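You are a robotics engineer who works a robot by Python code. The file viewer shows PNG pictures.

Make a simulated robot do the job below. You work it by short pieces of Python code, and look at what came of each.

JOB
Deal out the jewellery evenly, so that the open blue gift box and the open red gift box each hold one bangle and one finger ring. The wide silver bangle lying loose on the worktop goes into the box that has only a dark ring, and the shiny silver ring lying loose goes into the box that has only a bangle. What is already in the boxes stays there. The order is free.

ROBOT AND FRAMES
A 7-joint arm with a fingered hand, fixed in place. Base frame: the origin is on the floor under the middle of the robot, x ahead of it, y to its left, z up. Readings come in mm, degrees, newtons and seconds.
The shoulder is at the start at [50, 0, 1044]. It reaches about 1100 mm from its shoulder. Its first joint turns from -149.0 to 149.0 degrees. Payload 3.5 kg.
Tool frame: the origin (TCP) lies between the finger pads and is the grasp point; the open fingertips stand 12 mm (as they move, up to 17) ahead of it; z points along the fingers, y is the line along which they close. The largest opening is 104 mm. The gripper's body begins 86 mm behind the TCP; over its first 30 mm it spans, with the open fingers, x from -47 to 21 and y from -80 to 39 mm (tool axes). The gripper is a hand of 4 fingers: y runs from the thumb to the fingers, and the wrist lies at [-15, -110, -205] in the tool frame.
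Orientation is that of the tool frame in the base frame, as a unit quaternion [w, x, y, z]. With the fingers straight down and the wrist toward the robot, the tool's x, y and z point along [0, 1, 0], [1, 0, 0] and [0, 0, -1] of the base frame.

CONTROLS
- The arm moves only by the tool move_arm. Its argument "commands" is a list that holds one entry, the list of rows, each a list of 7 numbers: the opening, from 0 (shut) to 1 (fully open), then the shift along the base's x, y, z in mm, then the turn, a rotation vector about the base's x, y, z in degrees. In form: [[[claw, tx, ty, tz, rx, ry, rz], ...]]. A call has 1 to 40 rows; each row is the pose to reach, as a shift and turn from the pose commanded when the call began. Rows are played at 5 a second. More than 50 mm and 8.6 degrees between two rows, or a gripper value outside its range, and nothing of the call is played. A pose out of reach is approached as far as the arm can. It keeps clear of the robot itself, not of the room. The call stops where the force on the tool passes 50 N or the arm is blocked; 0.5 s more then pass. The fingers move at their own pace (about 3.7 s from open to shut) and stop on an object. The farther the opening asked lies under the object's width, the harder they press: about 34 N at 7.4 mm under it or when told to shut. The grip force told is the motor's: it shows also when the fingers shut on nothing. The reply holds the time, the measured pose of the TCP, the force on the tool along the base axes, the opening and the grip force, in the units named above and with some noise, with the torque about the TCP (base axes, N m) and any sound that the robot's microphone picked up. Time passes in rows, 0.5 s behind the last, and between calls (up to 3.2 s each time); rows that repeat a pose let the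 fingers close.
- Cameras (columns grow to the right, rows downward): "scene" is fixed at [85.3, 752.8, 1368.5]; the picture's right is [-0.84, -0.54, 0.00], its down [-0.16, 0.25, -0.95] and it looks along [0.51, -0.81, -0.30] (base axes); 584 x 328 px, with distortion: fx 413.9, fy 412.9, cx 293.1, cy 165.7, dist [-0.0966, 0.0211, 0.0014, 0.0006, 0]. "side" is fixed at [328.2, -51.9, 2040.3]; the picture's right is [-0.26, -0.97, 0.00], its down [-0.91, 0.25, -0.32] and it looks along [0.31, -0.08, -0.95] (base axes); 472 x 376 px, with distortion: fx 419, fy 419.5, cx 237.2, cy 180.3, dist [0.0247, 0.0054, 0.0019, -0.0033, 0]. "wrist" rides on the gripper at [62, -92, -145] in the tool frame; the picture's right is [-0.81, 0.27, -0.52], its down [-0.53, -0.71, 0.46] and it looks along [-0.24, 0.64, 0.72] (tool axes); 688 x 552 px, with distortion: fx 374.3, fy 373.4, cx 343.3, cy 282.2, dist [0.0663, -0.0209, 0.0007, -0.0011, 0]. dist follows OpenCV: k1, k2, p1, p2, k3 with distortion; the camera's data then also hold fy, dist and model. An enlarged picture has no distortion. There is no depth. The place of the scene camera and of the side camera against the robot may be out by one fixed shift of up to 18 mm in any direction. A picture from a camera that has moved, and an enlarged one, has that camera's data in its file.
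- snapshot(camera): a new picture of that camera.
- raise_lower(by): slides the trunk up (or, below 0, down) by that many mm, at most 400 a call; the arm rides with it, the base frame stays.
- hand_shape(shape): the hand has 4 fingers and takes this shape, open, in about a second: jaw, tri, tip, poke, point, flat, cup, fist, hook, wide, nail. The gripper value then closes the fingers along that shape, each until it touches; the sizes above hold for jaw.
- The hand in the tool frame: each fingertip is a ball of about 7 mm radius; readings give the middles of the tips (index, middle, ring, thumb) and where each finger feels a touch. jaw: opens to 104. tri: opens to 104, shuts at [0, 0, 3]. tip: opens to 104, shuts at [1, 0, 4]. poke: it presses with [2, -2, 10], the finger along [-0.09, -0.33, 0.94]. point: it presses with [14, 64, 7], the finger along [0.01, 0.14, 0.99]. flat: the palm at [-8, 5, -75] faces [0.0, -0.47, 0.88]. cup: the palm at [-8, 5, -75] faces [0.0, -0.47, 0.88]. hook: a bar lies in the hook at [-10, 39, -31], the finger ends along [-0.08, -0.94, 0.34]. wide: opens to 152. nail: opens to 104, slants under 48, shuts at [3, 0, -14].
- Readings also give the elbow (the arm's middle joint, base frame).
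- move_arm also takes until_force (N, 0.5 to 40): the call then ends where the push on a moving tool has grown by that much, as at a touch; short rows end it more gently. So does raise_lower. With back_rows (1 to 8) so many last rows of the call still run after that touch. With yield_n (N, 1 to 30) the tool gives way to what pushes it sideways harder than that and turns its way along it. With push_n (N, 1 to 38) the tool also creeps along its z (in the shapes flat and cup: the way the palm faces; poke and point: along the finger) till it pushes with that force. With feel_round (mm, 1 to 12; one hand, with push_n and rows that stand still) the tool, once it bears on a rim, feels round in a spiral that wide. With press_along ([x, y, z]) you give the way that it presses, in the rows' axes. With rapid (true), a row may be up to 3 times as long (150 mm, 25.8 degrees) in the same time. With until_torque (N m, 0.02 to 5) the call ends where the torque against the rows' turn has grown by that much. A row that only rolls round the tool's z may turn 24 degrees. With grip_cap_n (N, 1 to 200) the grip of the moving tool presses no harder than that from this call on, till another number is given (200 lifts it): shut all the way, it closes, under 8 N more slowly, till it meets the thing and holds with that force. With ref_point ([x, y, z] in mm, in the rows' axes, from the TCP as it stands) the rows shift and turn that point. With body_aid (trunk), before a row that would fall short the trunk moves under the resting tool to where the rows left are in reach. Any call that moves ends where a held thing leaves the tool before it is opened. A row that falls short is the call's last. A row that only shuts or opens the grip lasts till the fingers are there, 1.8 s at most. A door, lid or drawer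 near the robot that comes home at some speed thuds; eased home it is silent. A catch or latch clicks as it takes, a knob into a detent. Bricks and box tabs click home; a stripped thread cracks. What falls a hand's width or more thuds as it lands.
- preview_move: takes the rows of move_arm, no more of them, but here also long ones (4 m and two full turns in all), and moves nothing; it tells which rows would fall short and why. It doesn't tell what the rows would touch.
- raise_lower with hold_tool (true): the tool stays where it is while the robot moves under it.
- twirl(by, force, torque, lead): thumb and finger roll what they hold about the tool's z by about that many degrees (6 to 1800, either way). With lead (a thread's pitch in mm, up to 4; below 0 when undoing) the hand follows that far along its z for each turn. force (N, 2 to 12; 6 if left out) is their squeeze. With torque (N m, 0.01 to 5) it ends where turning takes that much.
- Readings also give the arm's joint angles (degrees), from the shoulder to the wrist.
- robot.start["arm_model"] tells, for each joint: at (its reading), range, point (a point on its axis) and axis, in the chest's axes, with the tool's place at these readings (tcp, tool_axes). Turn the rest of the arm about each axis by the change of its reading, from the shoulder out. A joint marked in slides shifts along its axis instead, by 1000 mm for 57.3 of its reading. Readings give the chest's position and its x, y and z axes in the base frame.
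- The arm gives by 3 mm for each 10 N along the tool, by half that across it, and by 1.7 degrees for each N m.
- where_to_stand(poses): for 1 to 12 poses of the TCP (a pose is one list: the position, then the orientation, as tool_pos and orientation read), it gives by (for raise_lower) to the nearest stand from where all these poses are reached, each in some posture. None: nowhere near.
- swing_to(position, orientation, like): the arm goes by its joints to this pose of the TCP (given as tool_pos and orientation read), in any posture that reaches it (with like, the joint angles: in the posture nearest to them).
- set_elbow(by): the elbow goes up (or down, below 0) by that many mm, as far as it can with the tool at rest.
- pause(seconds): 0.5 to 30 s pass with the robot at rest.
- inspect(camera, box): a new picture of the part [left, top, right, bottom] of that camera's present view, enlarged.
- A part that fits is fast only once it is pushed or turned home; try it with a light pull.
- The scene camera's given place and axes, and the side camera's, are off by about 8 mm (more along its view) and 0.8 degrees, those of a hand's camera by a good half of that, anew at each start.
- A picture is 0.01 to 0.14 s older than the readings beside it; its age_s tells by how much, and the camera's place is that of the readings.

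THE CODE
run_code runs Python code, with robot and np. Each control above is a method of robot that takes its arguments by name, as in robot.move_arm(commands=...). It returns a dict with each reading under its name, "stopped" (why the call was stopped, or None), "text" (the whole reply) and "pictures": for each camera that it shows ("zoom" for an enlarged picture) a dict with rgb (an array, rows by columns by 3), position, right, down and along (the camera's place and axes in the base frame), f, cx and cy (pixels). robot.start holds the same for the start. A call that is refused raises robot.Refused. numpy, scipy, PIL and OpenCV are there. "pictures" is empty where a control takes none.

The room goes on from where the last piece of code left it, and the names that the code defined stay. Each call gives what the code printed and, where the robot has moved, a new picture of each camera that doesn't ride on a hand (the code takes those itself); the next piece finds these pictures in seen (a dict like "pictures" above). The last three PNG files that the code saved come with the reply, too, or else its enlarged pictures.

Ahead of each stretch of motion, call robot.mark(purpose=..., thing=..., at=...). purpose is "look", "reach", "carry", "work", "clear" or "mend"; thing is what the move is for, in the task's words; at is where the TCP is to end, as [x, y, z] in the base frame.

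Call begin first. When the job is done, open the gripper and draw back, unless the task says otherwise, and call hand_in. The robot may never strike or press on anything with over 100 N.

Request:
begin()

```text
The code runs in /workdir/runs/start0.
t: 0.0
tool_pos: [515.7, 232.0, 1150.3]
orientation: [0.0, 0.706, 0.708, 0.0]
force: [-0.8, 0.5, 0.1]
moment: [0.06, 0.02, -0.01]
grip_width: 103.8
grasp_force: 0.0
shape: jaw
fingertips: [[6.3, 57.5, 2.3], [-11.7, 59.5, 4.4], [-27.8, 58.8, -0.2], [0.0, -58.8, 2.3]]
joint angles: [-31.1, 126.9, 3.5, 3.5, -18.1, -93.9, 24.4]
elbow: [338.0, 173.5, 1295.6]
trunk travel left (down, up): [-529.0, 181.0]
chest position: [-0.1, -0.2, 1043.5]
chest axes: [[1.0, 0.0004, 0.0006], [-0.0004, 1.0, -0.0007], [-0.0006, 0.0007, 1.0]]
at 0 s; pictures: scene, side
```

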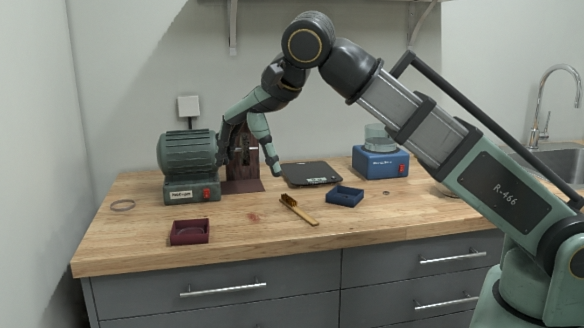

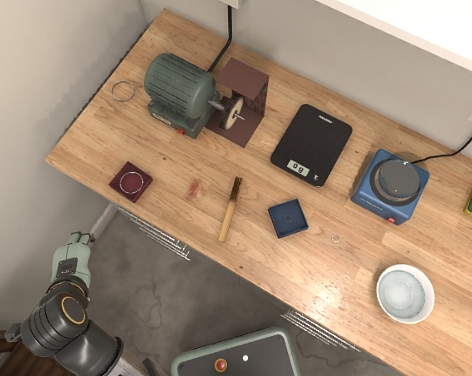

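```python
from PIL import Image
import json
print(robot.start.keys())
for k,v in robot.start.items():
    if k not in('pictures','text'): print(k,v)
for k,p in robot.start['pictures'].items():
    print(k,{a:b for a,b in p.items() if a!='rgb'})
Z={}
def zoom(name,cam,box):
    r=robot.inspect(camera=cam,box=box)
    p=r['pictures']['zoom']; Z[name]=p
    Image.fromarray(p['rgb']).save(name+'.png')
    print(name,p['rgb'].shape,{a:b for a,b in p.items() if a!='rgb'})
    return p
zoom('s_bangle','side',[95,65,155,115])
zoom('s_red','side',[100,155,165,210])
zoom('s_blue','side',[260,190,350,260])
```

```text
dict_keys(['stopped', 'text', 't', 'tool_pos', 'orientation', 'force', 'moment', 'grip_width', 'grasp_force', 'shape', 'fingertips', 'joint angles', 'elbow', 'trunk travel left (down, up)', 'chest position', 'chest axes', 'pictures', 'arm_model'])
stopped None
t 0.0
tool_pos [515.7, 232.0, 1150.3]
orientation [0.0, 0.706, 0.708, 0.0]
force [-0.8, 0.5, 0.1]
moment [0.06, 0.02, -0.01]
grip_width 103.8
grasp_force 0.0
shape jaw
fingertips [[6.3, 57.5, 2.3], [-11.7, 59.5, 4.4], [-27.8, 58.8, -0.2], [0.0, -58.8, 2.3]]
joint angles [-31.1, 126.9, 3.5, 3.5, -18.1, -93.9, 24.4]
elbow [338.0, 173.5, 1295.6]
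trunk travel left (down, up) [-529.0, 181.0]
chest position [-0.1, -0.2, 1043.5]
chest axes [[1.0, 0.0004, 0.0006], [-0.0004, 1.0, -0.0007], [-0.0006, 0.0007, 1.0]]
arm_model {'at': [-31.05, 126.95, 3.46, 3.46, -18.11, -93.9, 24.39], 'range': [[-147.0, 147.0], [38.0, 138.0], [0.0, 14.0], [0.0, 14.0], [-164.0, 164.0], [-115.0, 115.0], [-172.0, 172.0]], 'point': [[50.5, -0.7, -129.4], [50.6, -0.8, 0.6], [283.8, 139.4, 205.2], [338.9, 172.6, 253.6], [338.9, 172.6, 253.6], [407.4, 213.8, 313.7], [446.5, 213.8, 261.7]], 'axis': [[-0.0006, 0.0007, -1.0], [0.5158, -0.8567, -0.0009], [0.685, 0.4118, 0.601], [0.685, 0.4118, 0.601], [0.685, 0.4118, 0.601], [0.3304, -0.9108, 0.2476], [0.6013, 0.0009, -0.799]], 'slides': [False, False, True, True, False, False, False], 'tcp': [517.8, 229.0, 108.4], 'tool_axes': [[-0.0005, 1.0, 0.0007], [1.0, 0.0005, -0.0007], [-0.0007, 0.0007, -1.0]]}
scene {'position': array([  85.3,  752.8, 1368.5]), 'right': array([-0.8431, -0.5377,  0.    ]), 'down': array([-0.1594,  0.25  , -0.955 ]), 'along': array([ 0.5135, -0.8052, -0.2965]), 'f': 413.9, 'cx': 293.1, 'cy': 165.7, 'fy': 412.9, 'dist': array([-0.0966,  0.0211,  0.0014,  0.0006,  0.    ]), 'model': 'radial', 'age_s': 0.087}
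wrist {'position': array([ 425.7,  293.5, 1295. ]), 'right': array([ 0.276 , -0.8101,  0.5173]), 'down': array([-0.7128, -0.5336, -0.4551]), 'along': array([ 0.6447, -0.2431, -0.7247]), 'f': 374.3, 'cx': 343.3, 'cy': 282.2, 'fy': 373.4, 'dist': array([ 0.0663, -0.0209,  0.0007, -0.0011,  0.    ]), 'model': 'radial', 'age_s': 0.014}
side {'position': array([ 328.2,  -51.9, 2040.3]), 'right': array([-0.26  , -0.9656,  0.    ]), 'down': array([-0.9145,  0.2462, -0.3209]), 'along': array([ 0.3099, -0.0834, -0.9471]), 'f': 419.0, 'cx': 237.2, 'cy': 180.3, 'fy': 419.5, 'dist': array([ 0.0247,  0.0054,  0.0019, -0.0033,  0.    ]), 'model': 'radial', 'age_s': 0.078}
s_bangle (376, 472, 3) {'position': array([ 328.2,  -51.9, 2040.3]), 'right': array([-0.26  , -0.9656,  0.    ]), 'down': array([-0.9145,  0.2462, -0.3209]), 'along': array([ 0.3099, -0.0834, -0.9471]), 'f': 3157.1, 'cx': 1076.2, 'cy': 865.8, 'age_s': 0.078}
s_red (376, 472, 3) {'position': array([ 328.2,  -51.9, 2040.3]), 'right': array([-0.26  , -0.9656,  0.    ]), 'down': array([-0.9145,  0.2462, -0.3209]), 'along': array([ 0.3099, -0.0834, -0.9471]), 'f': 2875.0, 'cx': 950.6, 'cy': 173.2, 'age_s': 0.078}
s_blue (376, 472, 3) {'position': array([ 328.2,  -51.9, 2040.3]), 'right': array([-0.26  , -0.9656,  0.    ]), 'down': array([-0.9145,  0.2462, -0.3209]), 'along': array([ 0.3099, -0.0834, -0.9471]), 'f': 2195.4, 'cx': -119.4, 'cy': -45.3, 'age_s': 0.078}
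at 0 s; pictures: s_bangle.png, s_red.png, s_blue.png
```

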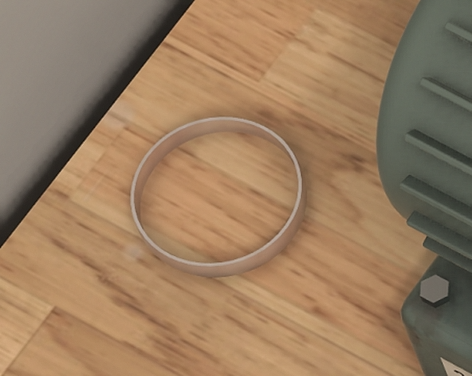

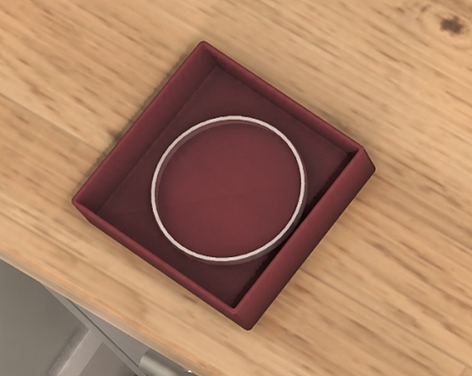

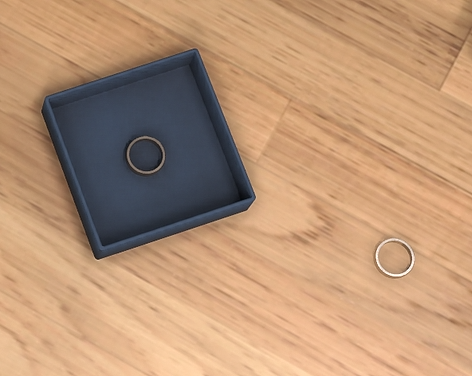

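```python
zoom('c_bangle','scene',[95,185,155,225])
zoom('c_red','scene',[155,208,225,252])
zoom('c_blue','scene',[315,175,400,220])
```

```text
c_bangle (327, 584, 3) {'position': array([  85.3,  752.8, 1368.5]), 'right': array([-0.8431, -0.5377,  0.    ]), 'down': array([-0.1594,  0.25  , -0.955 ]), 'along': array([ 0.5135, -0.8052, -0.2965]), 'f': 3286.9, 'cx': 1653.1, 'cy': -155.0, 'age_s': 0.087}
c_red (327, 584, 3) {'position': array([  85.3,  752.8, 1368.5]), 'right': array([-0.8431, -0.5377,  0.    ]), 'down': array([-0.1594,  0.25  , -0.955 ]), 'along': array([ 0.5135, -0.8052, -0.2965]), 'f': 2999.1, 'cx': 1047.4, 'cy': -308.3, 'age_s': 0.087}
c_blue (327, 584, 3) {'position': array([  85.3,  752.8, 1368.5]), 'right': array([-0.8431, -0.5377,  0.    ]), 'down': array([-0.1594,  0.25  , -0.955 ]), 'along': array([ 0.5135, -0.8052, -0.2965]), 'f': 2818.3, 'cx': -149.1, 'cy': -54.6, 'age_s': 0.087}
at 0 s; pictures: c_bangle.png, c_red.png, c_blue.png
```

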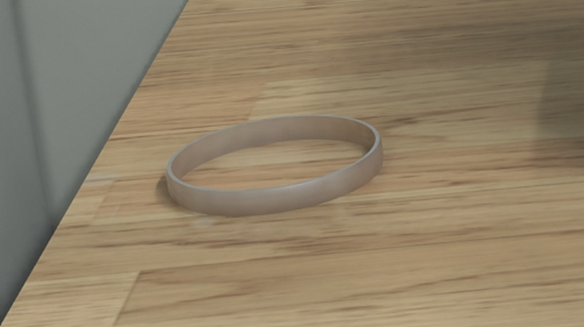

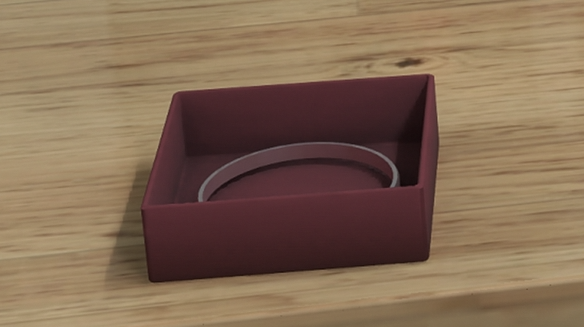

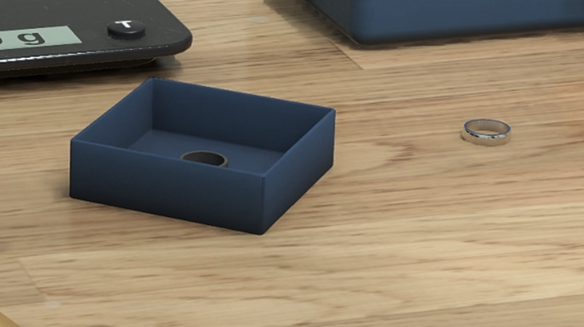

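```python
Image.fromarray(robot.start['pictures']['wrist']['rgb']).save('w0.png')
zoom('c_ring','scene',[371,184,401,202])
zoom('s_ring','side',[322,228,350,250])
```

```text
c_ring (327, 584, 3) {'position': array([  85.3,  752.8, 1368.5]), 'right': array([-0.8431, -0.5377,  0.    ]), 'down': array([-0.1594,  0.25  , -0.955 ]), 'along': array([ 0.5135, -0.8052, -0.2965]), 'f': 6045.3, 'cx': -1071.8, 'cy': -237.5, 'age_s': 0.087}
s_ring (376, 472, 3) {'position': array([ 328.2,  -51.9, 2040.3]), 'right': array([-0.26  , -0.9656,  0.    ]), 'down': array([-0.9145,  0.2462, -0.3209]), 'along': array([ 0.3099, -0.0834, -0.9471]), 'f': 6432.0, 'cx': -1281.5, 'cy': -710.0, 'age_s': 0.078}
at 0 s; pictures: w0.png, c_ring.png, s_ring.png
```

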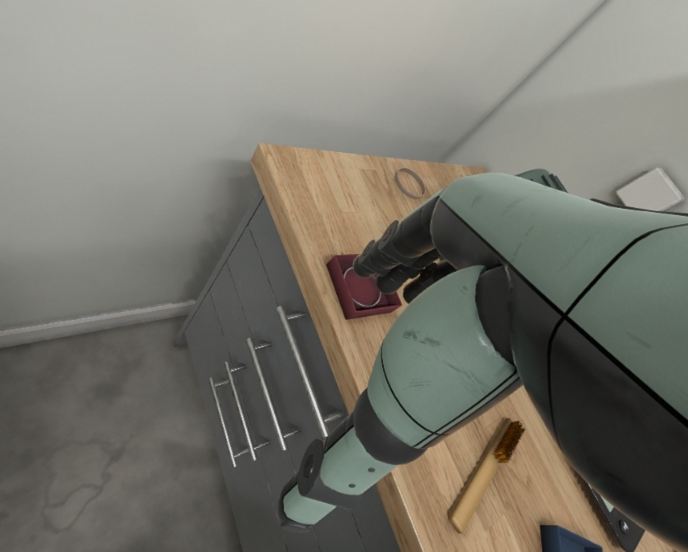

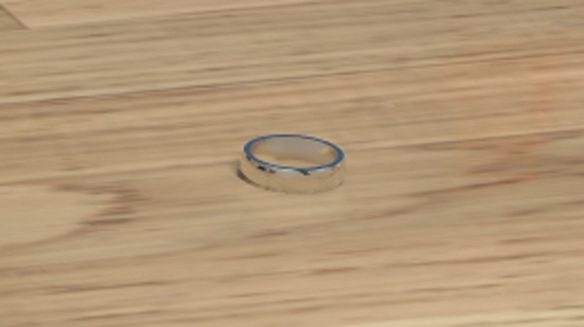

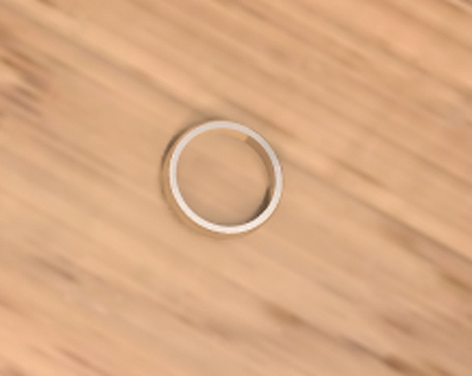

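```python
zoom('w_bangle','wrist',[370,150,450,214])
zoom('w_red','wrist',[310,240,420,328])
zoom('w_corner','wrist',[230,120,330,200])
```

```text
w_bangle (548, 688, 3) {'position': array([ 425.7,  293.5, 1295. ]), 'right': array([ 0.276 , -0.8101,  0.5173]), 'down': array([-0.7128, -0.5336, -0.4551]), 'along': array([ 0.6447, -0.2431, -0.7247]), 'f': 3227.0, 'cx': -227.9, 'cy': 1133.8, 'age_s': 0.014}
w_red (548, 688, 3) {'position': array([ 425.7,  293.5, 1295. ]), 'right': array([ 0.276 , -0.8101,  0.5173]), 'down': array([-0.7128, -0.5336, -0.4551]), 'along': array([ 0.6447, -0.2431, -0.7247]), 'f': 2327.3, 'cx': 209.4, 'cy': 262.8, 'age_s': 0.014}
w_corner (548, 688, 3) {'position': array([ 425.7,  293.5, 1295. ]), 'right': array([ 0.276 , -0.8101,  0.5173]), 'down': array([-0.7128, -0.5336, -0.4551]), 'along': array([ 0.6447, -0.2431, -0.7247]), 'f': 2590.1, 'cx': 777.2, 'cy': 1112.9, 'age_s': 0.014}
at 0 s; pictures: w_bangle.png, w_red.png, w_corner.png
```

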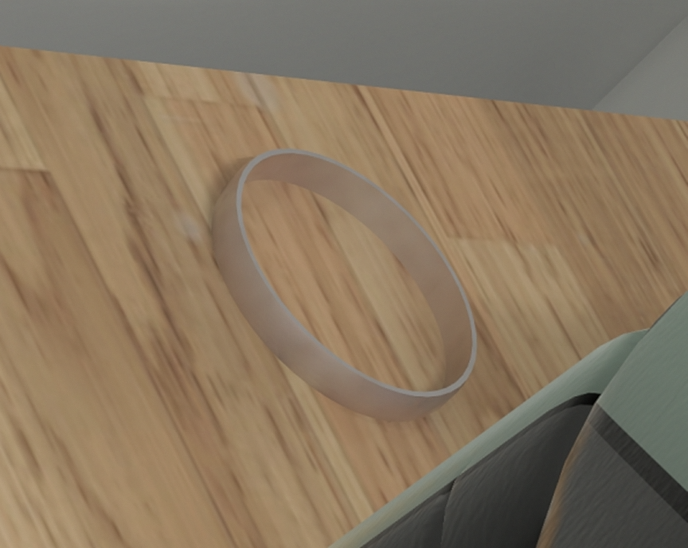

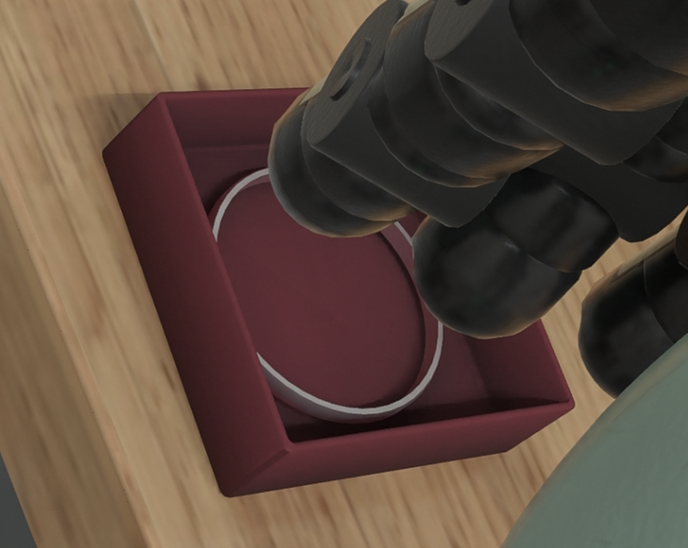

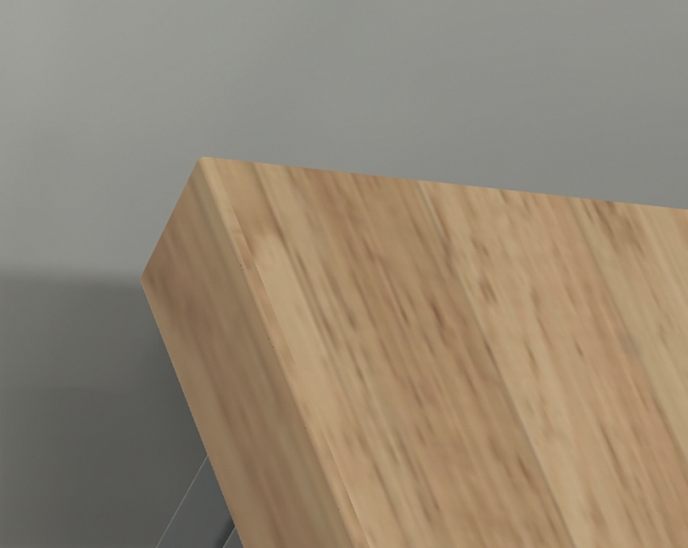

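```python
import cv2
from scipy.spatial.transform import Rotation as Rot
def ray(p,u,v):
    if 'dist' in p and p.get('dist') is not None:
        K=np.array([[p['f'],0,p['cx']],[0,p.get('fy',p['f']),p['cy']],[0,0,1]])
        x,y=cv2.undistortPoints(np.array([[[u,v]]],float),K,np.array(p['dist']))[0,0]
    else:
        x=(u-p['cx'])/p['f']; y=(v-p['cy'])/p['f']
    d=p['right']*x+p['down']*y+p['along']
    return np.array(p['position'],float),d/np.linalg.norm(d)
def tri(*rs):
    A=np.zeros((3,3));b=np.zeros(3)
    for o,d in rs:
        M=np.eye(3)-np.outer(d,d);A+=M;b+=M@o
    X=np.linalg.solve(A,b)
    return X.round(1),[round(float(np.linalg.norm(np.cross(X-o,d))),1) for o,d in rs]
def onz(p,u,v,z):
    o,d=ray(p,u,v);return o+d*(z-o[2])/d[2]
def proj(p,X):
    X=np.atleast_2d(X)-p['position']
    c=np.stack([X@p['right'],X@p['down'],X@p['along']],1)
    if 'dist' in p:
        K=np.array([[p['f'],0,p['cx']],[0,p.get('fy',p['f']),p['cy']],[0,0,1]])
        return cv2.projectPoints(c,np.zeros(3),np.zeros(3),K,np.array(p['dist']))[0][:,0]
    return np.stack([c[:,0]/c[:,2]*p['f']+p['cx'],c[:,1]/c[:,2]*p['f']+p['cy']],1)
R=lambda n,u,v: ray(Z[n],u,v)
pts={
'bangle':[('s_bangle',217,191),('c_bangle',274,153),('w_bangle',357,272)],
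'redFL':[('s_red',74,203),('c_red',143,208),('w_red',160,95)],
'redFR':[('s_red',235,313),('c_red',421,188),('w_red',289,449)],
'redBR':[('s_red',363,149),('c_red',432,75),('w_red',573,404)],
'redBL':[('s_red',203,41),('c_red',176,92)],
'redFRb':[('s_red',248,330),('c_red',428,260),('w_red',226,496)],
'blue1':[('s_blue',46,96),('c_blue',152,78)],
'blue2':[('s_blue',196,48),('c_blue',335,109)],
'ring':[('s_ring',226,177),('c_ring',294,152)],
}
for k,v in pts.items():
    print(k,tri(*[R(*a) for a in v]), 's+c',tri(*[R(*a) for a in v[:2]]))
    if len(v)==3: print('    s+w',tri(R(*v[0]),R(*v[2])),'c+w',tri(R(*v[1]),R(*v[2])))
sb=[(46,96),(196,48),(255,199),(100,252)]
cb=[(71,139),(152,78),(335,109),(264,176)]
for a,b in zip(sb,cb): print(tri(R('s_blue',*a),R('c_blue',*b)))
```

```text
bangle (array([1063.7,  112.6,  924.8]), [4.7, 1.5, 3.3]) s+c (array([1063.7,  111.3,  923.1]), [3.0, 3.0])
    s+w (array([1061.6,  112.2,  926.4]), [3.9, 3.9]) c+w (array([1064.5,  114.5,  926.2]), [1.1, 1.1])
redFL (array([769.6, 197.6, 942. ]), [3.4, 0.5, 2.9]) s+c (array([769. , 196.4, 941.1]), [2.0, 2.0])
    s+w (array([769.4, 197.4, 941.8]), [3.2, 3.2]) c+w (array([769.2, 199.6, 943.8]), [1.1, 1.1])
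redFR (array([706.8, 142.8, 942.3]), [2.7, 0.5, 2.9]) s+c (array([705.9, 141.5, 942.1]), [1.2, 1.2])
    s+w (array([707.7, 142.8, 940.4]), [2.7, 2.7]) c+w (array([705.4, 145.4, 944.8]), [1.4, 1.4])
redBR (array([761.4,  80.4, 943. ]), [3.1, 0.8, 3.2]) s+c (array([760.4,  79. , 943. ]), [1.6, 1.6])
    s+w (array([762.5,  80.3, 940.7]), [3.0, 3.0]) c+w (array([758.2,  84.8, 946.9]), [1.4, 1.4])
redBL (array([824.2, 133.5, 942. ]), [1.9, 1.9]) s+c (array([824.2, 133.5, 942. ]), [1.9, 1.9])
redFRb (array([706.4, 142.9, 917.7]), [2.2, 0.8, 2.9]) s+c (array([705.5, 141.8, 917.4]), [0.7, 0.7])
    s+w (array([707.4, 143.1, 916.2]), [2.5, 2.5]) c+w (array([705.4, 144.9, 919.7]), [1.7, 1.7])
blue1 (array([ 569.4, -209.7,  982.4]), [12.4, 12.4]) s+c (array([ 569.4, -209.7,  982.4]), [12.4, 12.4])
blue2 (array([ 556.2, -303.3,  948.8]), [38.5, 38.5]) s+c (array([ 556.2, -303.3,  948.8]), [38.5, 38.5])
ring (array([ 466.6, -360.2,  931. ]), [0.9, 0.9]) s+c (array([ 466.6, -360.2,  931. ]), [0.9, 0.9])
(array([ 590.4, -209.7,  948.6]), [1.2, 1.2])
(array([ 594.7, -291.8,  949.3]), [1.2, 1.2])
(array([ 511. , -296.2,  950.5]), [1.2, 1.2])
(array([ 505.5, -212.9,  949.6]), [1.1, 1.1])
at 0 s; pictures: none, as the robot has not moved
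```

```python
zoom('c_hand','scene',[185,90,315,185])
zoom('s_hand','side',[40,220,120,295])
zoom('s_left','side',[60,20,240,165])
def quat(Rm):
    q=Rot.from_matrix(Rm).as_quat(); return [float(q[3]),float(q[0]),float(q[1]),float(q[2])]
def mat(q): return Rot.from_quat([q[1],q[2],q[3],q[0]]).as_matrix()
R0=np.array([[0,1,0],[1,0,0],[0,0,-1.]]).T
def ori(yaw,lean=0,pitch=0):
    return Rot.from_euler('z',yaw,degrees=True).as_matrix()@R0@Rot.from_euler('y',lean,degrees=True).as_matrix()@Rot.from_euler('x',pitch,degrees=True).as_matrix()
for pos,yaw,lean in [([1063,113,928],6,0),([1063,113,928],0,0),([1030,110,928],0,0),([1030,110,928],6,0),([1063,113,928],-20,10),([1063,113,928],-25,15),([1063,113,928],-30,20),([1063,113,928],-35,25),([1063,113,928],35,-25),([1063,113,928],40,-30)]:
    r=robot.where_to_stand(poses=[pos+quat(ori(yaw,lean))])
    print(pos,yaw,lean,(np.array(pos)+ori(yaw,lean)@[-15,-110,-205]).round(),r['text'])
```

```text
c_hand (327, 584, 3) {'position': array([  85.3,  752.8, 1368.5]), 'right': array([-0.8431, -0.5377,  0.    ]), 'down': array([-0.1594,  0.25  , -0.955 ]), 'along': array([ 0.5135, -0.8052, -0.2965]), 'f': 1407.8, 'cx': 440.5, 'cy': 261.2, 'age_s': 0.087}
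s_hand (376, 472, 3) {'position': array([ 328.2,  -51.9, 2040.3]), 'right': array([-0.26  , -0.9656,  0.    ]), 'down': array([-0.9145,  0.2462, -0.3209]), 'along': array([ 0.3099, -0.0834, -0.9471]), 'f': 2115.3, 'cx': 1021.5, 'cy': -197.7, 'age_s': 0.078}
s_left (376, 472, 3) {'position': array([ 328.2,  -51.9, 2040.3]), 'right': array([-0.26  , -0.9656,  0.    ]), 'down': array([-0.9145,  0.2462, -0.3209]), 'along': array([ 0.3099, -0.0834, -0.9471]), 'f': 1090.5, 'cx': 460.6, 'cy': 416.0, 'age_s': 0.078}
[1063, 113, 928] 6 0 [ 955.   87. 1133.] by: None
[1063, 113, 928] 0 0 [ 953.   98. 1133.] by: None
[1030, 110, 928] 0 0 [ 920.   95. 1133.] by: None
[1030, 110, 928] 6 0 [ 922.   84. 1133.] by: None
[1063, 113, 928] -20 10 [ 942.  103. 1127.] by: None
[1063, 113, 928] -25 15 [ 935.   98. 1122.] by: None
[1063, 113, 928] -30 20 [ 926.   95. 1116.] by: None
[1063, 113, 928] -35 25 [ 915.   94. 1107.] by: None
[1063, 113, 928] 35 -25 [ 931.  110. 1120.] by: None
[1063, 113, 928] 40 -30 [ 921.  111. 1113.] by: None
at 0 s; pictures: scene, side, c_hand.png, s_hand.png, s_left.png
```

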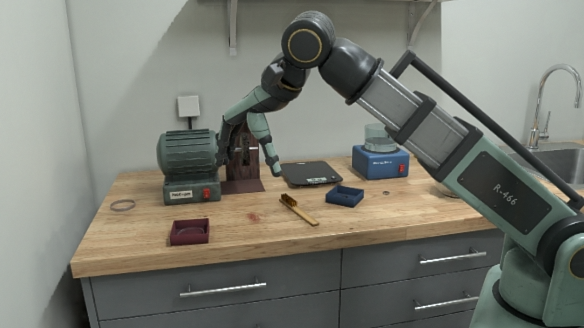

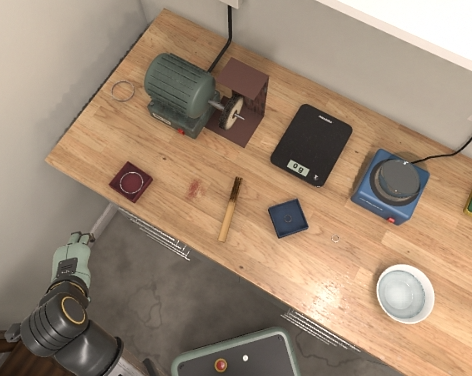

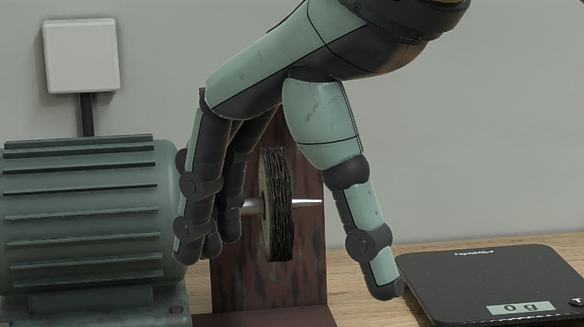

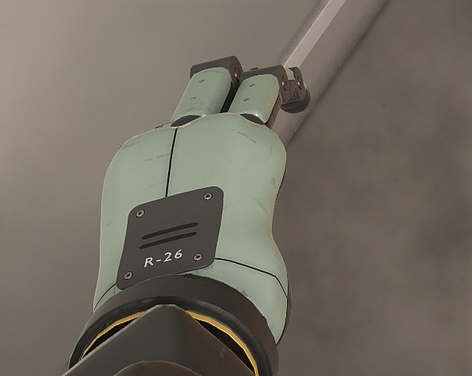

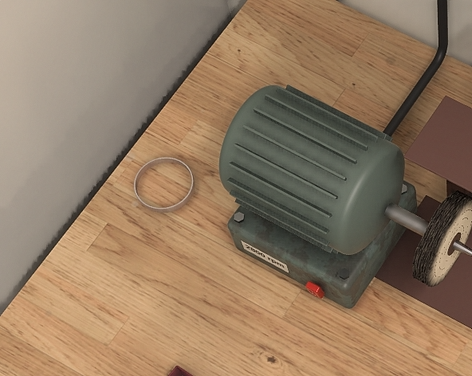

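```python
am=robot.start['arm_model']
def fk(q,chest=np.array([0,0,1043.5])):
    T=np.eye(4); out=[]
    for i in range(7):
        a=np.array(am['axis'][i]);a=a/np.linalg.norm(a);p=np.array(am['point'][i]);dq=q[i]-am['at'][i]
        M=np.eye(4)
        if am['slides'][i]: M[:3,3]=a*dq*1000/57.3
        else:
            Rm=Rot.from_rotvec(a*np.radians(dq)).as_matrix();M[:3,:3]=Rm;M[:3,3]=p-Rm@p
        T=T@M; out.append(T[:3,:3]@p+T[:3,3]+chest)
    return T[:3,:3]@am['tcp']+T[:3,3]+chest, T[:3,:3]@np.array(am['tool_axes']).T, np.array(out)
q=list(am['at']);q[2]=q[3]=14
print(np.linalg.norm(fk(q)[2][5]-fk(q)[2][1]))
for x in [900,950,980,1000,1010,1020,1030]:
    r=robot.where_to_stand(poses=[[x,110,928]+quat(ori(0))]); print(x,r['text'],np.linalg.norm((np.array([x,110,928])+ori(0)@[-15,-110,-205])[:2]-[50,0]))
for x in (1030,1063):
  for pitch in [5,10,15,20,25,30,-5,-10,-15,-20,-25,-30]:
    o=ori(0,0,pitch);pos=[x,112,928]
    r=robot.where_to_stand(poses=[pos+quat(o)]); print(x,pitch,o[:,2].round(2),r['text'],np.linalg.norm((np.array(pos)+o@[-15,-110,-205])[:2]-[50,0]))
cur=np.array(robot.start['tool_pos'])
for tgt in ([1030,110,928],[1063,112,928]):
    d=np.array(tgt)-cur
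    print(robot.preview_move(commands=[[[1,*d,0,0,0]]])['text'])
```

```text
888.840326738003
900 by: 0.0 746.0730527233911
950 by: 0.0 795.6915231419774
980 by: None 825.4847060969694
1000 by: None 845.3549550336829
1010 by: None 855.2923476800199
1020 by: None 865.2311829794393
1030 by: None 875.1714117817149
1030 5 [-0.09  0.   -1.  ] by: None 893.5659730073625
1030 10 [-0.17  0.   -0.98] by: None 912.4396315190597
1030 15 [-0.26  0.   -0.97] by: None 931.8682734540033
1030 20 [-0.34  0.   -0.94] by: None 951.7040842447891
1030 25 [-0.42  0.   -0.91] by: None 971.7960418112658
1030 30 [-0.5   0.   -0.87] by: None 991.9910786336418
1030 -5 [ 0.09  0.   -1.  ] by: None 858.0520532329928
1030 -10 [ 0.17  0.   -0.98] by: None 841.6813613580141
1030 -15 [ 0.26  0.   -0.97] by: None 826.4027434766655
1030 -20 [ 0.34  0.   -0.94] by: 0.0 812.331827511743
1030 -25 [ 0.42  0.   -0.91] by: 0.0 799.5749596691253
1030 -30 [ 0.5   0.   -0.87] by: 0.0 788.2284223493937
1063 5 [-0.09  0.   -1.  ] by: None 926.3778882334271
1063 10 [-0.17  0.   -0.98] by: None 945.2591373393872
1063 15 [-0.26  0.   -0.97] by: None 964.6951224358521
1063 20 [-0.34  0.   -0.94] by: None 984.5379769620384
1063 25 [-0.42  0.   -0.91] by: None 1004.6366395008243
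1063 30 [-0.5   0.   -0.87] by: None 1024.8380143502002
1063 -5 [ 0.09  0.   -1.  ] by: None 890.8483234253924
1063 -10 [ 0.17  0.   -0.98] by: None 874.4697535802926
1063 -15 [ 0.26  0.   -0.97] by: None 859.1833629945727
1063 -20 [ 0.34  0.   -0.94] by: None 845.1049029691321
1063 -25 [ 0.42  0.   -0.91] by: None 832.3408535658007
1063 -30 [ 0.5   0.   -0.87] by: None 820.9876377680355
would fall short: row 1 (row 1: joint 3, 4 at its end (1 is at the shoulder); short by 10.0 mm and 0.0 degrees; no clear posture reaches the last pose from here; it does with the tool turned by [0.0, -30.0, 0.0] degrees about the base axes; with body_aid the robot looks for a place from which the rows are in reach)
fingertips at the last pose, as now bent (base frame): [[1089.0, 114.0, 926.0], [1090.0, 97.0, 925.0], [1090.0, 80.0, 929.0], [972.0, 108.0, 927.0]]
would fall short: row 1 (row 1: joint 3, 4 at its end (1 is at the shoulder); short by 47.0 mm and 0.0 degrees; no clear posture reaches the last pose from here; with body_aid the robot looks for a place from which the rows are in reach)
fingertips at the last pose, as now bent (base frame): [[1122.0, 116.0, 926.0], [1123.0, 99.0, 925.0], [1123.0, 82.0, 929.0], [1005.0, 110.0, 927.0]]
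at 0 s; pictures: scene, side
```

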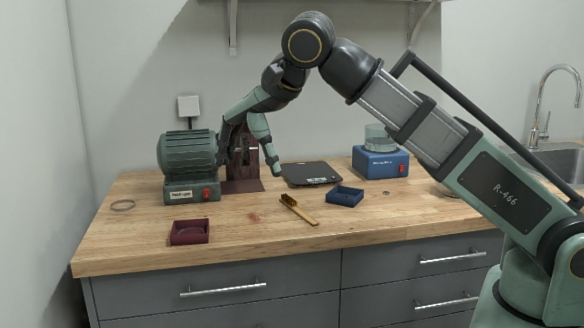

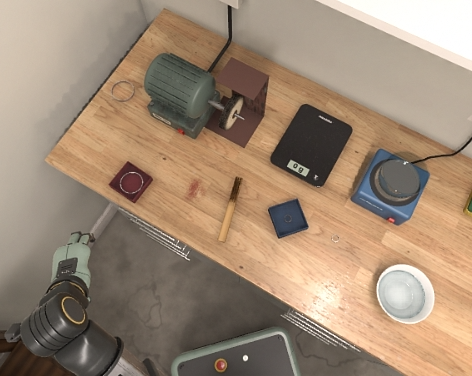

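```python
zoom('c_left','scene',[60,115,260,227])
zoom('w_left','wrist',[380,110,580,270])
for nm,(u,v) in dict(edge1=(0,249),edge2=(192,0),hexb=(434,289)).items():
    print(nm,onz(Z['s_bangle'],u,v,916).round(1))
p=Z['s_left']
for nm,(u,v,z) in dict(mL=(220,165,1020),mL2=(228,190,1020),mL3=(240,112,1020),mF=(325,247,1020),baseL=(229,222,950),sw=(315,289,935),baseF=(345,290,950)).items():
    print(nm,onz(p,u,v,z).round(1))
# bangle top rim, outer edge
P=np.array([onz(Z['s_bangle'],u,v,925) for u,v in [(131,198),(303,183),(222,117),(212,266)]]);print(P.round(1),np.linalg.norm(P[0]-P[1]),np.linalg.norm(P[2]-P[3]))
from PIL import ImageDraw
def circ(c,r,n=90):
    t=np.linspace(0,2*np.pi,n);return np.stack([c[0]+r*np.cos(t),c[1]+r*np.sin(t),0*t+c[2]],1)
def overlay(p,curves,name,s=1,pts=()):
    im=Image.fromarray(p['rgb']);im=im.resize((im.width*s,im.height*s),Image.LANCZOS);d=ImageDraw.Draw(im)
    for c,col in curves:
        uv=(proj(p,c)+.5)*s-.5;d.line([tuple(a) for a in uv],fill=col,width=1)
    for X,col in pts:
        u,v=(proj(p,X)[0]+.5)*s-.5;d.ellipse([u-2,v-2,u+2,v+2],fill=col)
    im.save(name)
c=onz(Z['w_bangle'],357,272.5,925.5);print(c)
overlay(Z['w_bangle'],[(circ(c,33.7),'lime'),(circ(c-[0,0,9],33.7),'red')],'o.png',2)
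```

```text
c_left (327, 584, 3) {'position': array([  85.3,  752.8, 1368.5]), 'right': array([-0.8431, -0.5377,  0.    ]), 'down': array([-0.1594,  0.25  , -0.955 ]), 'along': array([ 0.5135, -0.8052, -0.2965]), 'f': 1162.5, 'cx': 677.0, 'cy': 148.7, 'age_s': 0.087}
w_left (548, 688, 3) {'position': array([ 425.7,  293.5, 1295. ]), 'right': array([ 0.276 , -0.8101,  0.5173]), 'down': array([-0.7128, -0.5336, -0.4551]), 'along': array([ 0.6447, -0.2431, -0.7247]), 'f': 1294.4, 'cx': -119.9, 'cy': 589.6, 'age_s': 0.014}
edge1 [1062.   199.4  916. ]
edge2 [1157.3  104.5  916. ]
hexb [998.7  34.2 916. ]
mL [1003.3   33.4 1020. ]
mL2 [ 971.1   31.  1020. ]
mL3 [ 1.0627e+03 -4.0000e-01  1.0200e+03]
mF [ 878.5  -53.6 1020. ]
baseL [974.8  43.5 950. ]
sw [876.3 -31.4 935. ]
baseF [859.1 -63.3 950. ]
[[1065.4  143.   925. ]
 [1054.2   75.   925. ]
 [1092.8  101.1  925. ]
 [1026.5  116.9  925. ]] 68.91112541782019 68.22283290995097
[1067.53967125  113.98860249  925.5       ]
at 0 s; pictures: c_left.png, w_left.png, o.png
```

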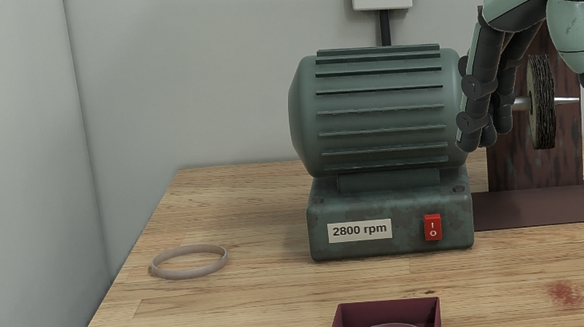

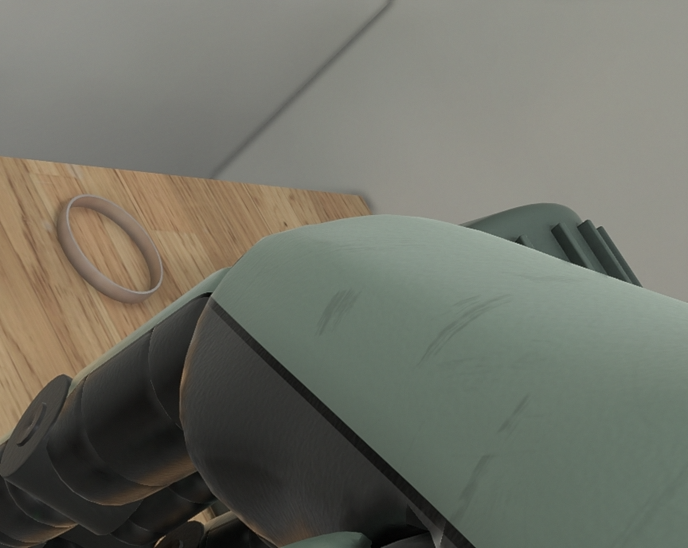

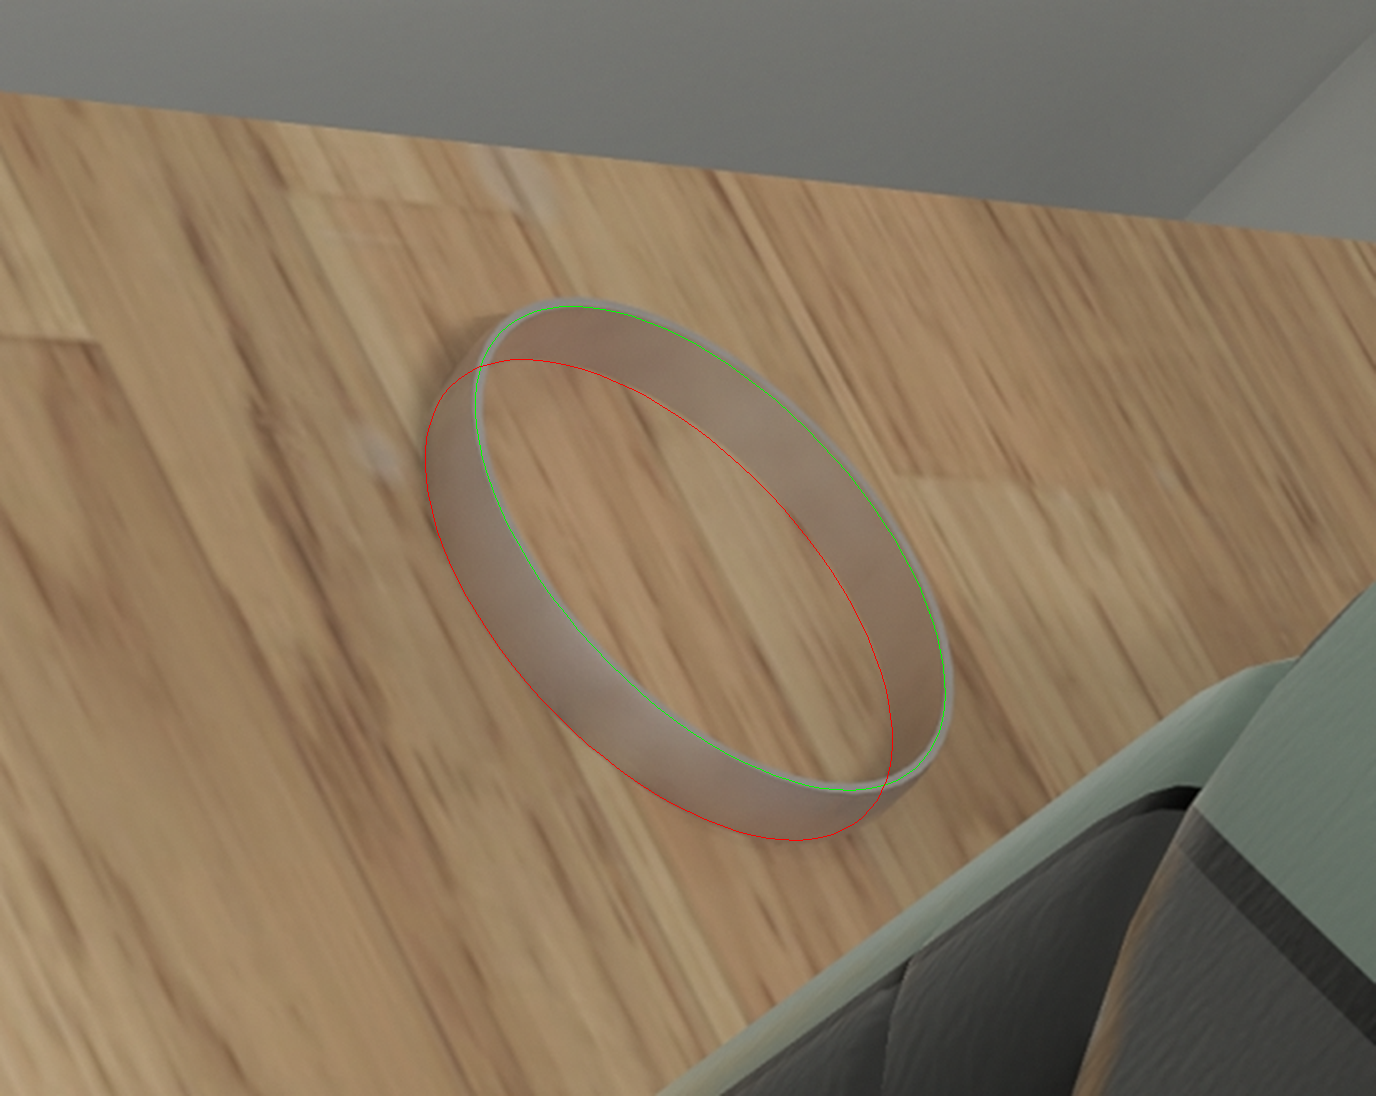

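```python
st=robot.start
def tips(r):
    return np.array(r['tool_pos'])+np.array(r['fingertips'])@mat(r['orientation']).T
def ball(p,X,rad=7):
    d=X-p['position'];d/=np.linalg.norm(d);a=np.cross(d,[0,0,1.]);a/=np.linalg.norm(a);b=np.cross(d,a)
    t=np.linspace(0,2*np.pi,50);return X+rad*(np.outer(np.cos(t),a)+np.outer(np.sin(t),b))
zoom('c_tips','scene',[205,140,295,190])
overlay(Z['c_tips'],[(ball(Z['c_tips'],X),'lime') for X in tips(st)],'o1.png',2)
overlay(Z['w_red'],[(ball(Z['w_red'],X),'lime') for X in tips(st)[:3]],'o2.png',1)
zoom('w_thumb','wrist',[250,440,380,544])
overlay(Z['w_thumb'],[(ball(Z['w_thumb'],X),'lime') for X in tips(st)[3:]],'o3.png',1)
```

```text
c_tips (327, 584, 3) {'position': array([  85.3,  752.8, 1368.5]), 'right': array([-0.8431, -0.5377,  0.    ]), 'down': array([-0.1594,  0.25  , -0.955 ]), 'along': array([ 0.5135, -0.8052, -0.2965]), 'f': 2670.5, 'cx': 571.5, 'cy': 168.4, 'age_s': 0.087}
w_thumb (548, 688, 3) {'position': array([ 425.7,  293.5, 1295. ]), 'right': array([ 0.276 , -0.8101,  0.5173]), 'down': array([-0.7128, -0.5336, -0.4551]), 'along': array([ 0.6447, -0.2431, -0.7247]), 'f': 2009.7, 'cx': 492.9, 'cy': -829.3, 'age_s': 0.014}
at 0 s; pictures: o2.png, w_thumb.png, o3.png
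```

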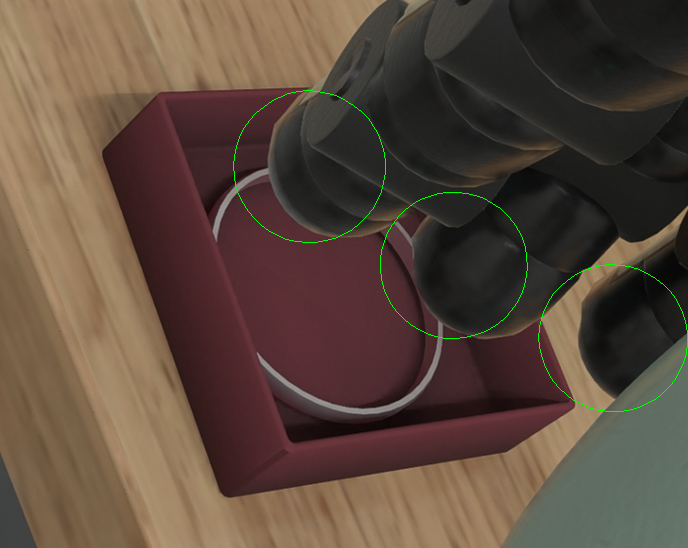

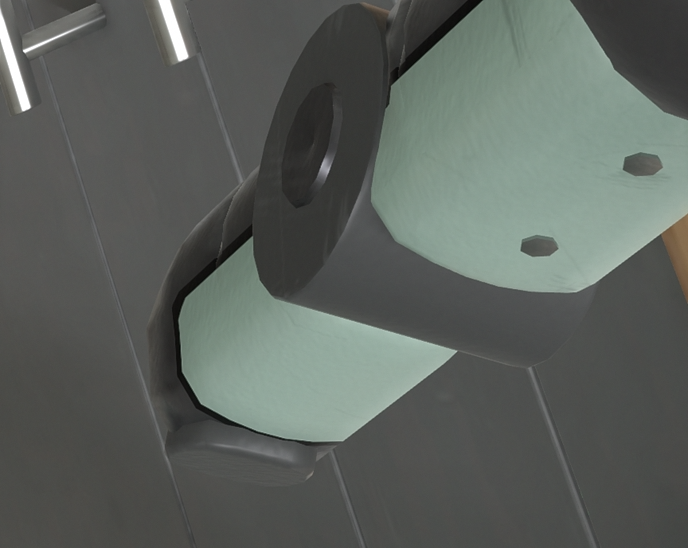

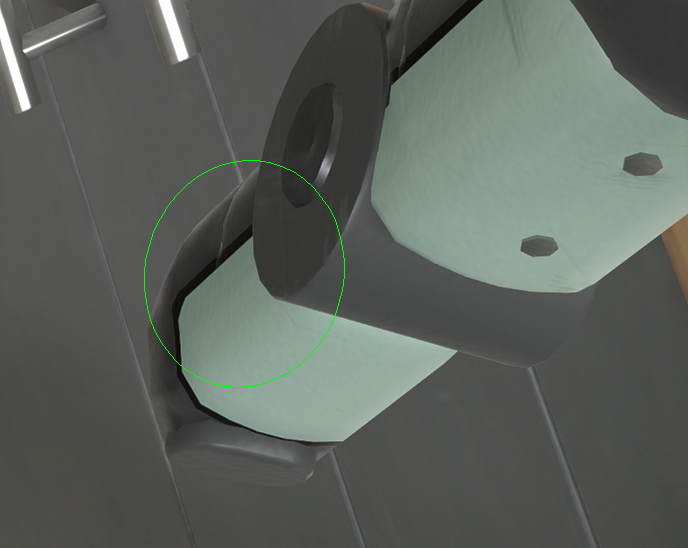

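View /workdir/runs/start0/o1.png

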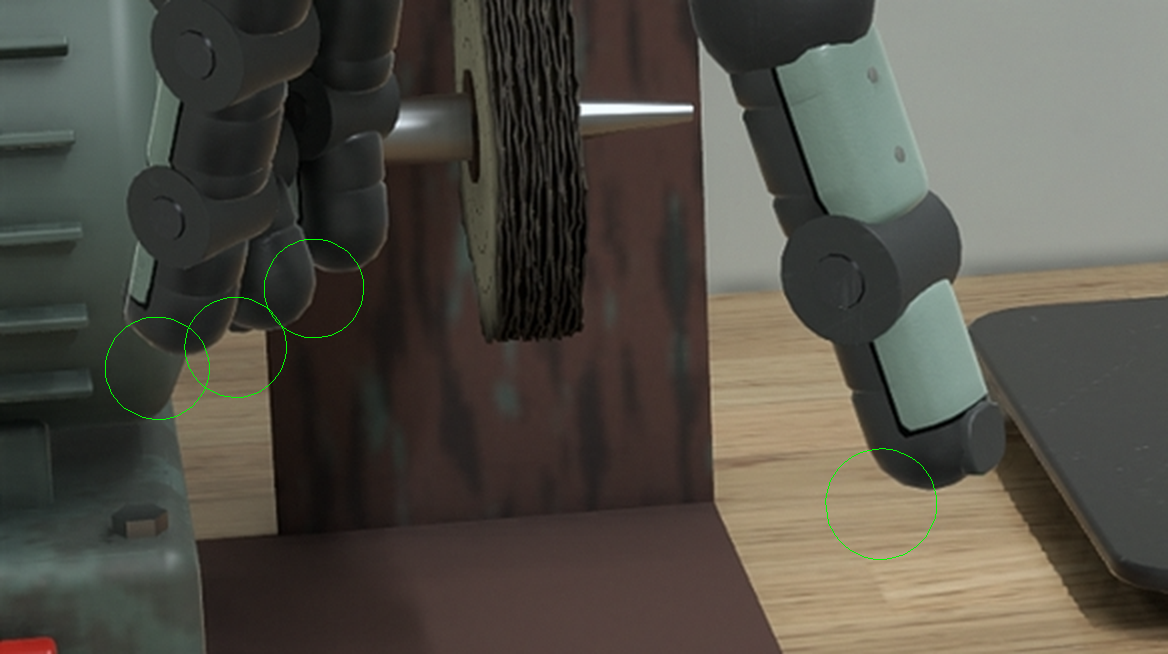

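```python
from scipy.optimize import least_squares
for n in Z:
    Z[n]['cam']={'s':'side','c':'scene','w':'wrist'}[n[0]]
    if n[0]=='w': Z[n]['Rt']=mat(st['orientation'])
CI={'side':0,'scene':6,'wrist':12}
cal=np.zeros(18)
def fix(p,c=None):
    c=cal if c is None else c
    i=CI[p['cam']];t=c[i:i+3];w=np.radians(c[i+3:i+6])
    if p['cam']=='wrist': t=p['Rt']@t;w=p['Rt']@w
    Rm=Rot.from_rotvec(w).as_matrix();q=dict(p)
    q['position']=p['position']+t
    for k in('right','down','along'): q[k]=Rm@p[k]
    return q
OBS={k:list(v) for k,v in pts.items() if not k.startswith('blue')}
for i,(a,b) in enumerate(zip(sb,cb)): OBS['blue%d'%i]=[('s_blue',*a),('c_blue',*b)]
OBS['knot']=[('s_red',451,24),('c_red',409,62)]
OBS['plank']=[('s_bangle',53,306),('c_bangle',140,272),('w_bangle',45,170)]
HG={'bangle':9,'ring':5,'knot':0,'plank':0,'redFRb':0.5}
for k in OBS:
    if k not in HG: HG[k]='box'
T0=tips(st)
KN=[('c_tips',91.3,150,T0[0]),('c_tips',133,140.3,T0[1]),('c_tips',170,111,T0[2]),('c_tips',462,216,T0[3]),
    ('w_red',345,162,T0[0]),('w_red',486,264,T0[1]),('w_red',652,333,T0[2])]
TABLE=None
def BA(verbose=True):
    global cal,PT,Tz,Hb
    names=list(OBS)
    X0=[tri(*[ray(fix(Z[a[0]]),a[1],a[2]) for a in OBS[k]])[0] for k in names]
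    def res(x):
        c=x[:18];T=x[18];h=x[19];r=[]
        F={n:fix(Z[n],c) for n in used}
        r+=list(c/np.array([12]*3+[.6]*3+[12]*3+[.6]*3+[3]*3+[.35]*3))
        for j,k in enumerate(names):
            X=x[20+3*j:23+3*j]
            for n,u,v in OBS[k]:
                o,d=ray(F[n],u,v);r+=list(np.cross(X-o,d)/0.7)
            if HG.get(k) is not None: r.append((X[2]-T-(h if HG[k]=='box' else HG[k]))/0.6)
        for n,u,v,X in KN:
            o,d=ray(F[n],u,v);r+=list(np.cross(X-o,d)/0.8)
        if TABLE: r.append((T-TABLE)/0.6)
        return np.array(r)
    used={a[0] for k in names for a in OBS[k]}|{a[0] for a in KN}
    s=least_squares(res,np.r_[cal,912,25,np.ravel(X0)])
    cal=s.x[:18];Tz,Hb=s.x[18:20];PT={k:s.x[20+3*j:23+3*j] for j,k in enumerate(names)}
    sd=np.sqrt(np.diag(np.linalg.inv(s.jac.T@s.jac)))
    if verbose:
        print('cost',round(s.cost,1),'max',abs(s.fun).max().round(1),'T',Tz.round(1),sd[18].round(1),'h',Hb.round(1));print(cal.reshape(3,6).round(2))
        for j,k in enumerate(names): print(k,PT[k].round(1),sd[20+3*j:23+3*j].round(1))
BA()
print('dark ring',onz(fix(Z['s_blue']),146,154,Tz+7).round(1),'blue c',np.mean([PT['blue%d'%i] for i in range(4)],0).round(1))
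def rel(p0,R0_,p,Rm): return list(np.array(p)-p0)+list(np.degrees(Rot.from_matrix(Rm@R0_.T).as_rotvec()))
for pitch in(-4,-6,-8,-10):
  for x in (1025,1030,1035,1040,1045):
    print(pitch,x,robot.preview_move(commands=[[[1]+rel(cur,mat(st['orientation']),[x,113,920],ori(-3,0,pitch))]])['text'][:110].split('\n')[0])
```

```text
cost 5.7 max 0.9 T 908.6 3.1 h 25.6
[[ 3.67 -0.75 -1.18  0.1  -0.08  0.31]
 [ 6.29 -0.16 -8.84  0.45 -0.31 -0.17]
 [ 1.38  1.29  2.47  0.32  0.17  0.03]]
bangle [1069.   115.5  917.6] [5.7 3.2 3.2]
redFL [774.4 200.7 934.1] [3.2 2.  2.8]
redFR [711.5 145.5 934. ] [2.7 2.2 2.8]
redBR [766.6  82.6 934.2] [3.1 2.7 2.8]
redBL [830.1 137.5 934.3] [3.6 2.5 2.8]
redFRb [711.2 145.6 909.1] [2.8 2.3 3. ]
ring [ 474.6 -362.9  913.6] [3.1 6.  3.1]
blue0 [ 598.4 -209.6  934.2] [2.8 4.6 2.8]
blue1 [ 603.1 -292.8  934.1] [3.  5.3 2.9]
blue2 [ 519.  -297.8  934.2] [2.9 5.3 2.8]
blue3 [ 513.1 -213.2  934.3] [2.6 4.7 2.8]
knot [822.1  38.8 908.7] [3.6 3.1 3.1]
plank [1039.1  189.4  908.7] [5.5 2.8 3.2]
dark ring [ 559.4 -254.1  915.6] blue c [ 558.4 -253.3  934.2]
-4 1025 every row is in reach
-4 1030 every row is in reach
-4 1035 every row is in reach
-4 1040 every row is in reach
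-4 1045 would fall short: row 1 (row 1: joint 3, 4 at its end (1 is at the shoulder); short by 9.0 mm and 0.0 degrees;
-6 1025 every row is in reach
-6 1030 every row is in reach
-6 1035 every row is in reach
-6 1040 every row is in reach
-6 1045 every row is in reach
-8 1025 every row is in reach
-8 1030 every row is in reach
-8 1035 every row is in reach
-8 1040 every row is in reach
-8 1045 every row is in reach
-10 1025 every row is in reach
-10 1030 every row is in reach
-10 1035 every row is in reach
-10 1040 every row is in reach
-10 1045 every row is in reach
at 0 s; pictures: scene, side
```

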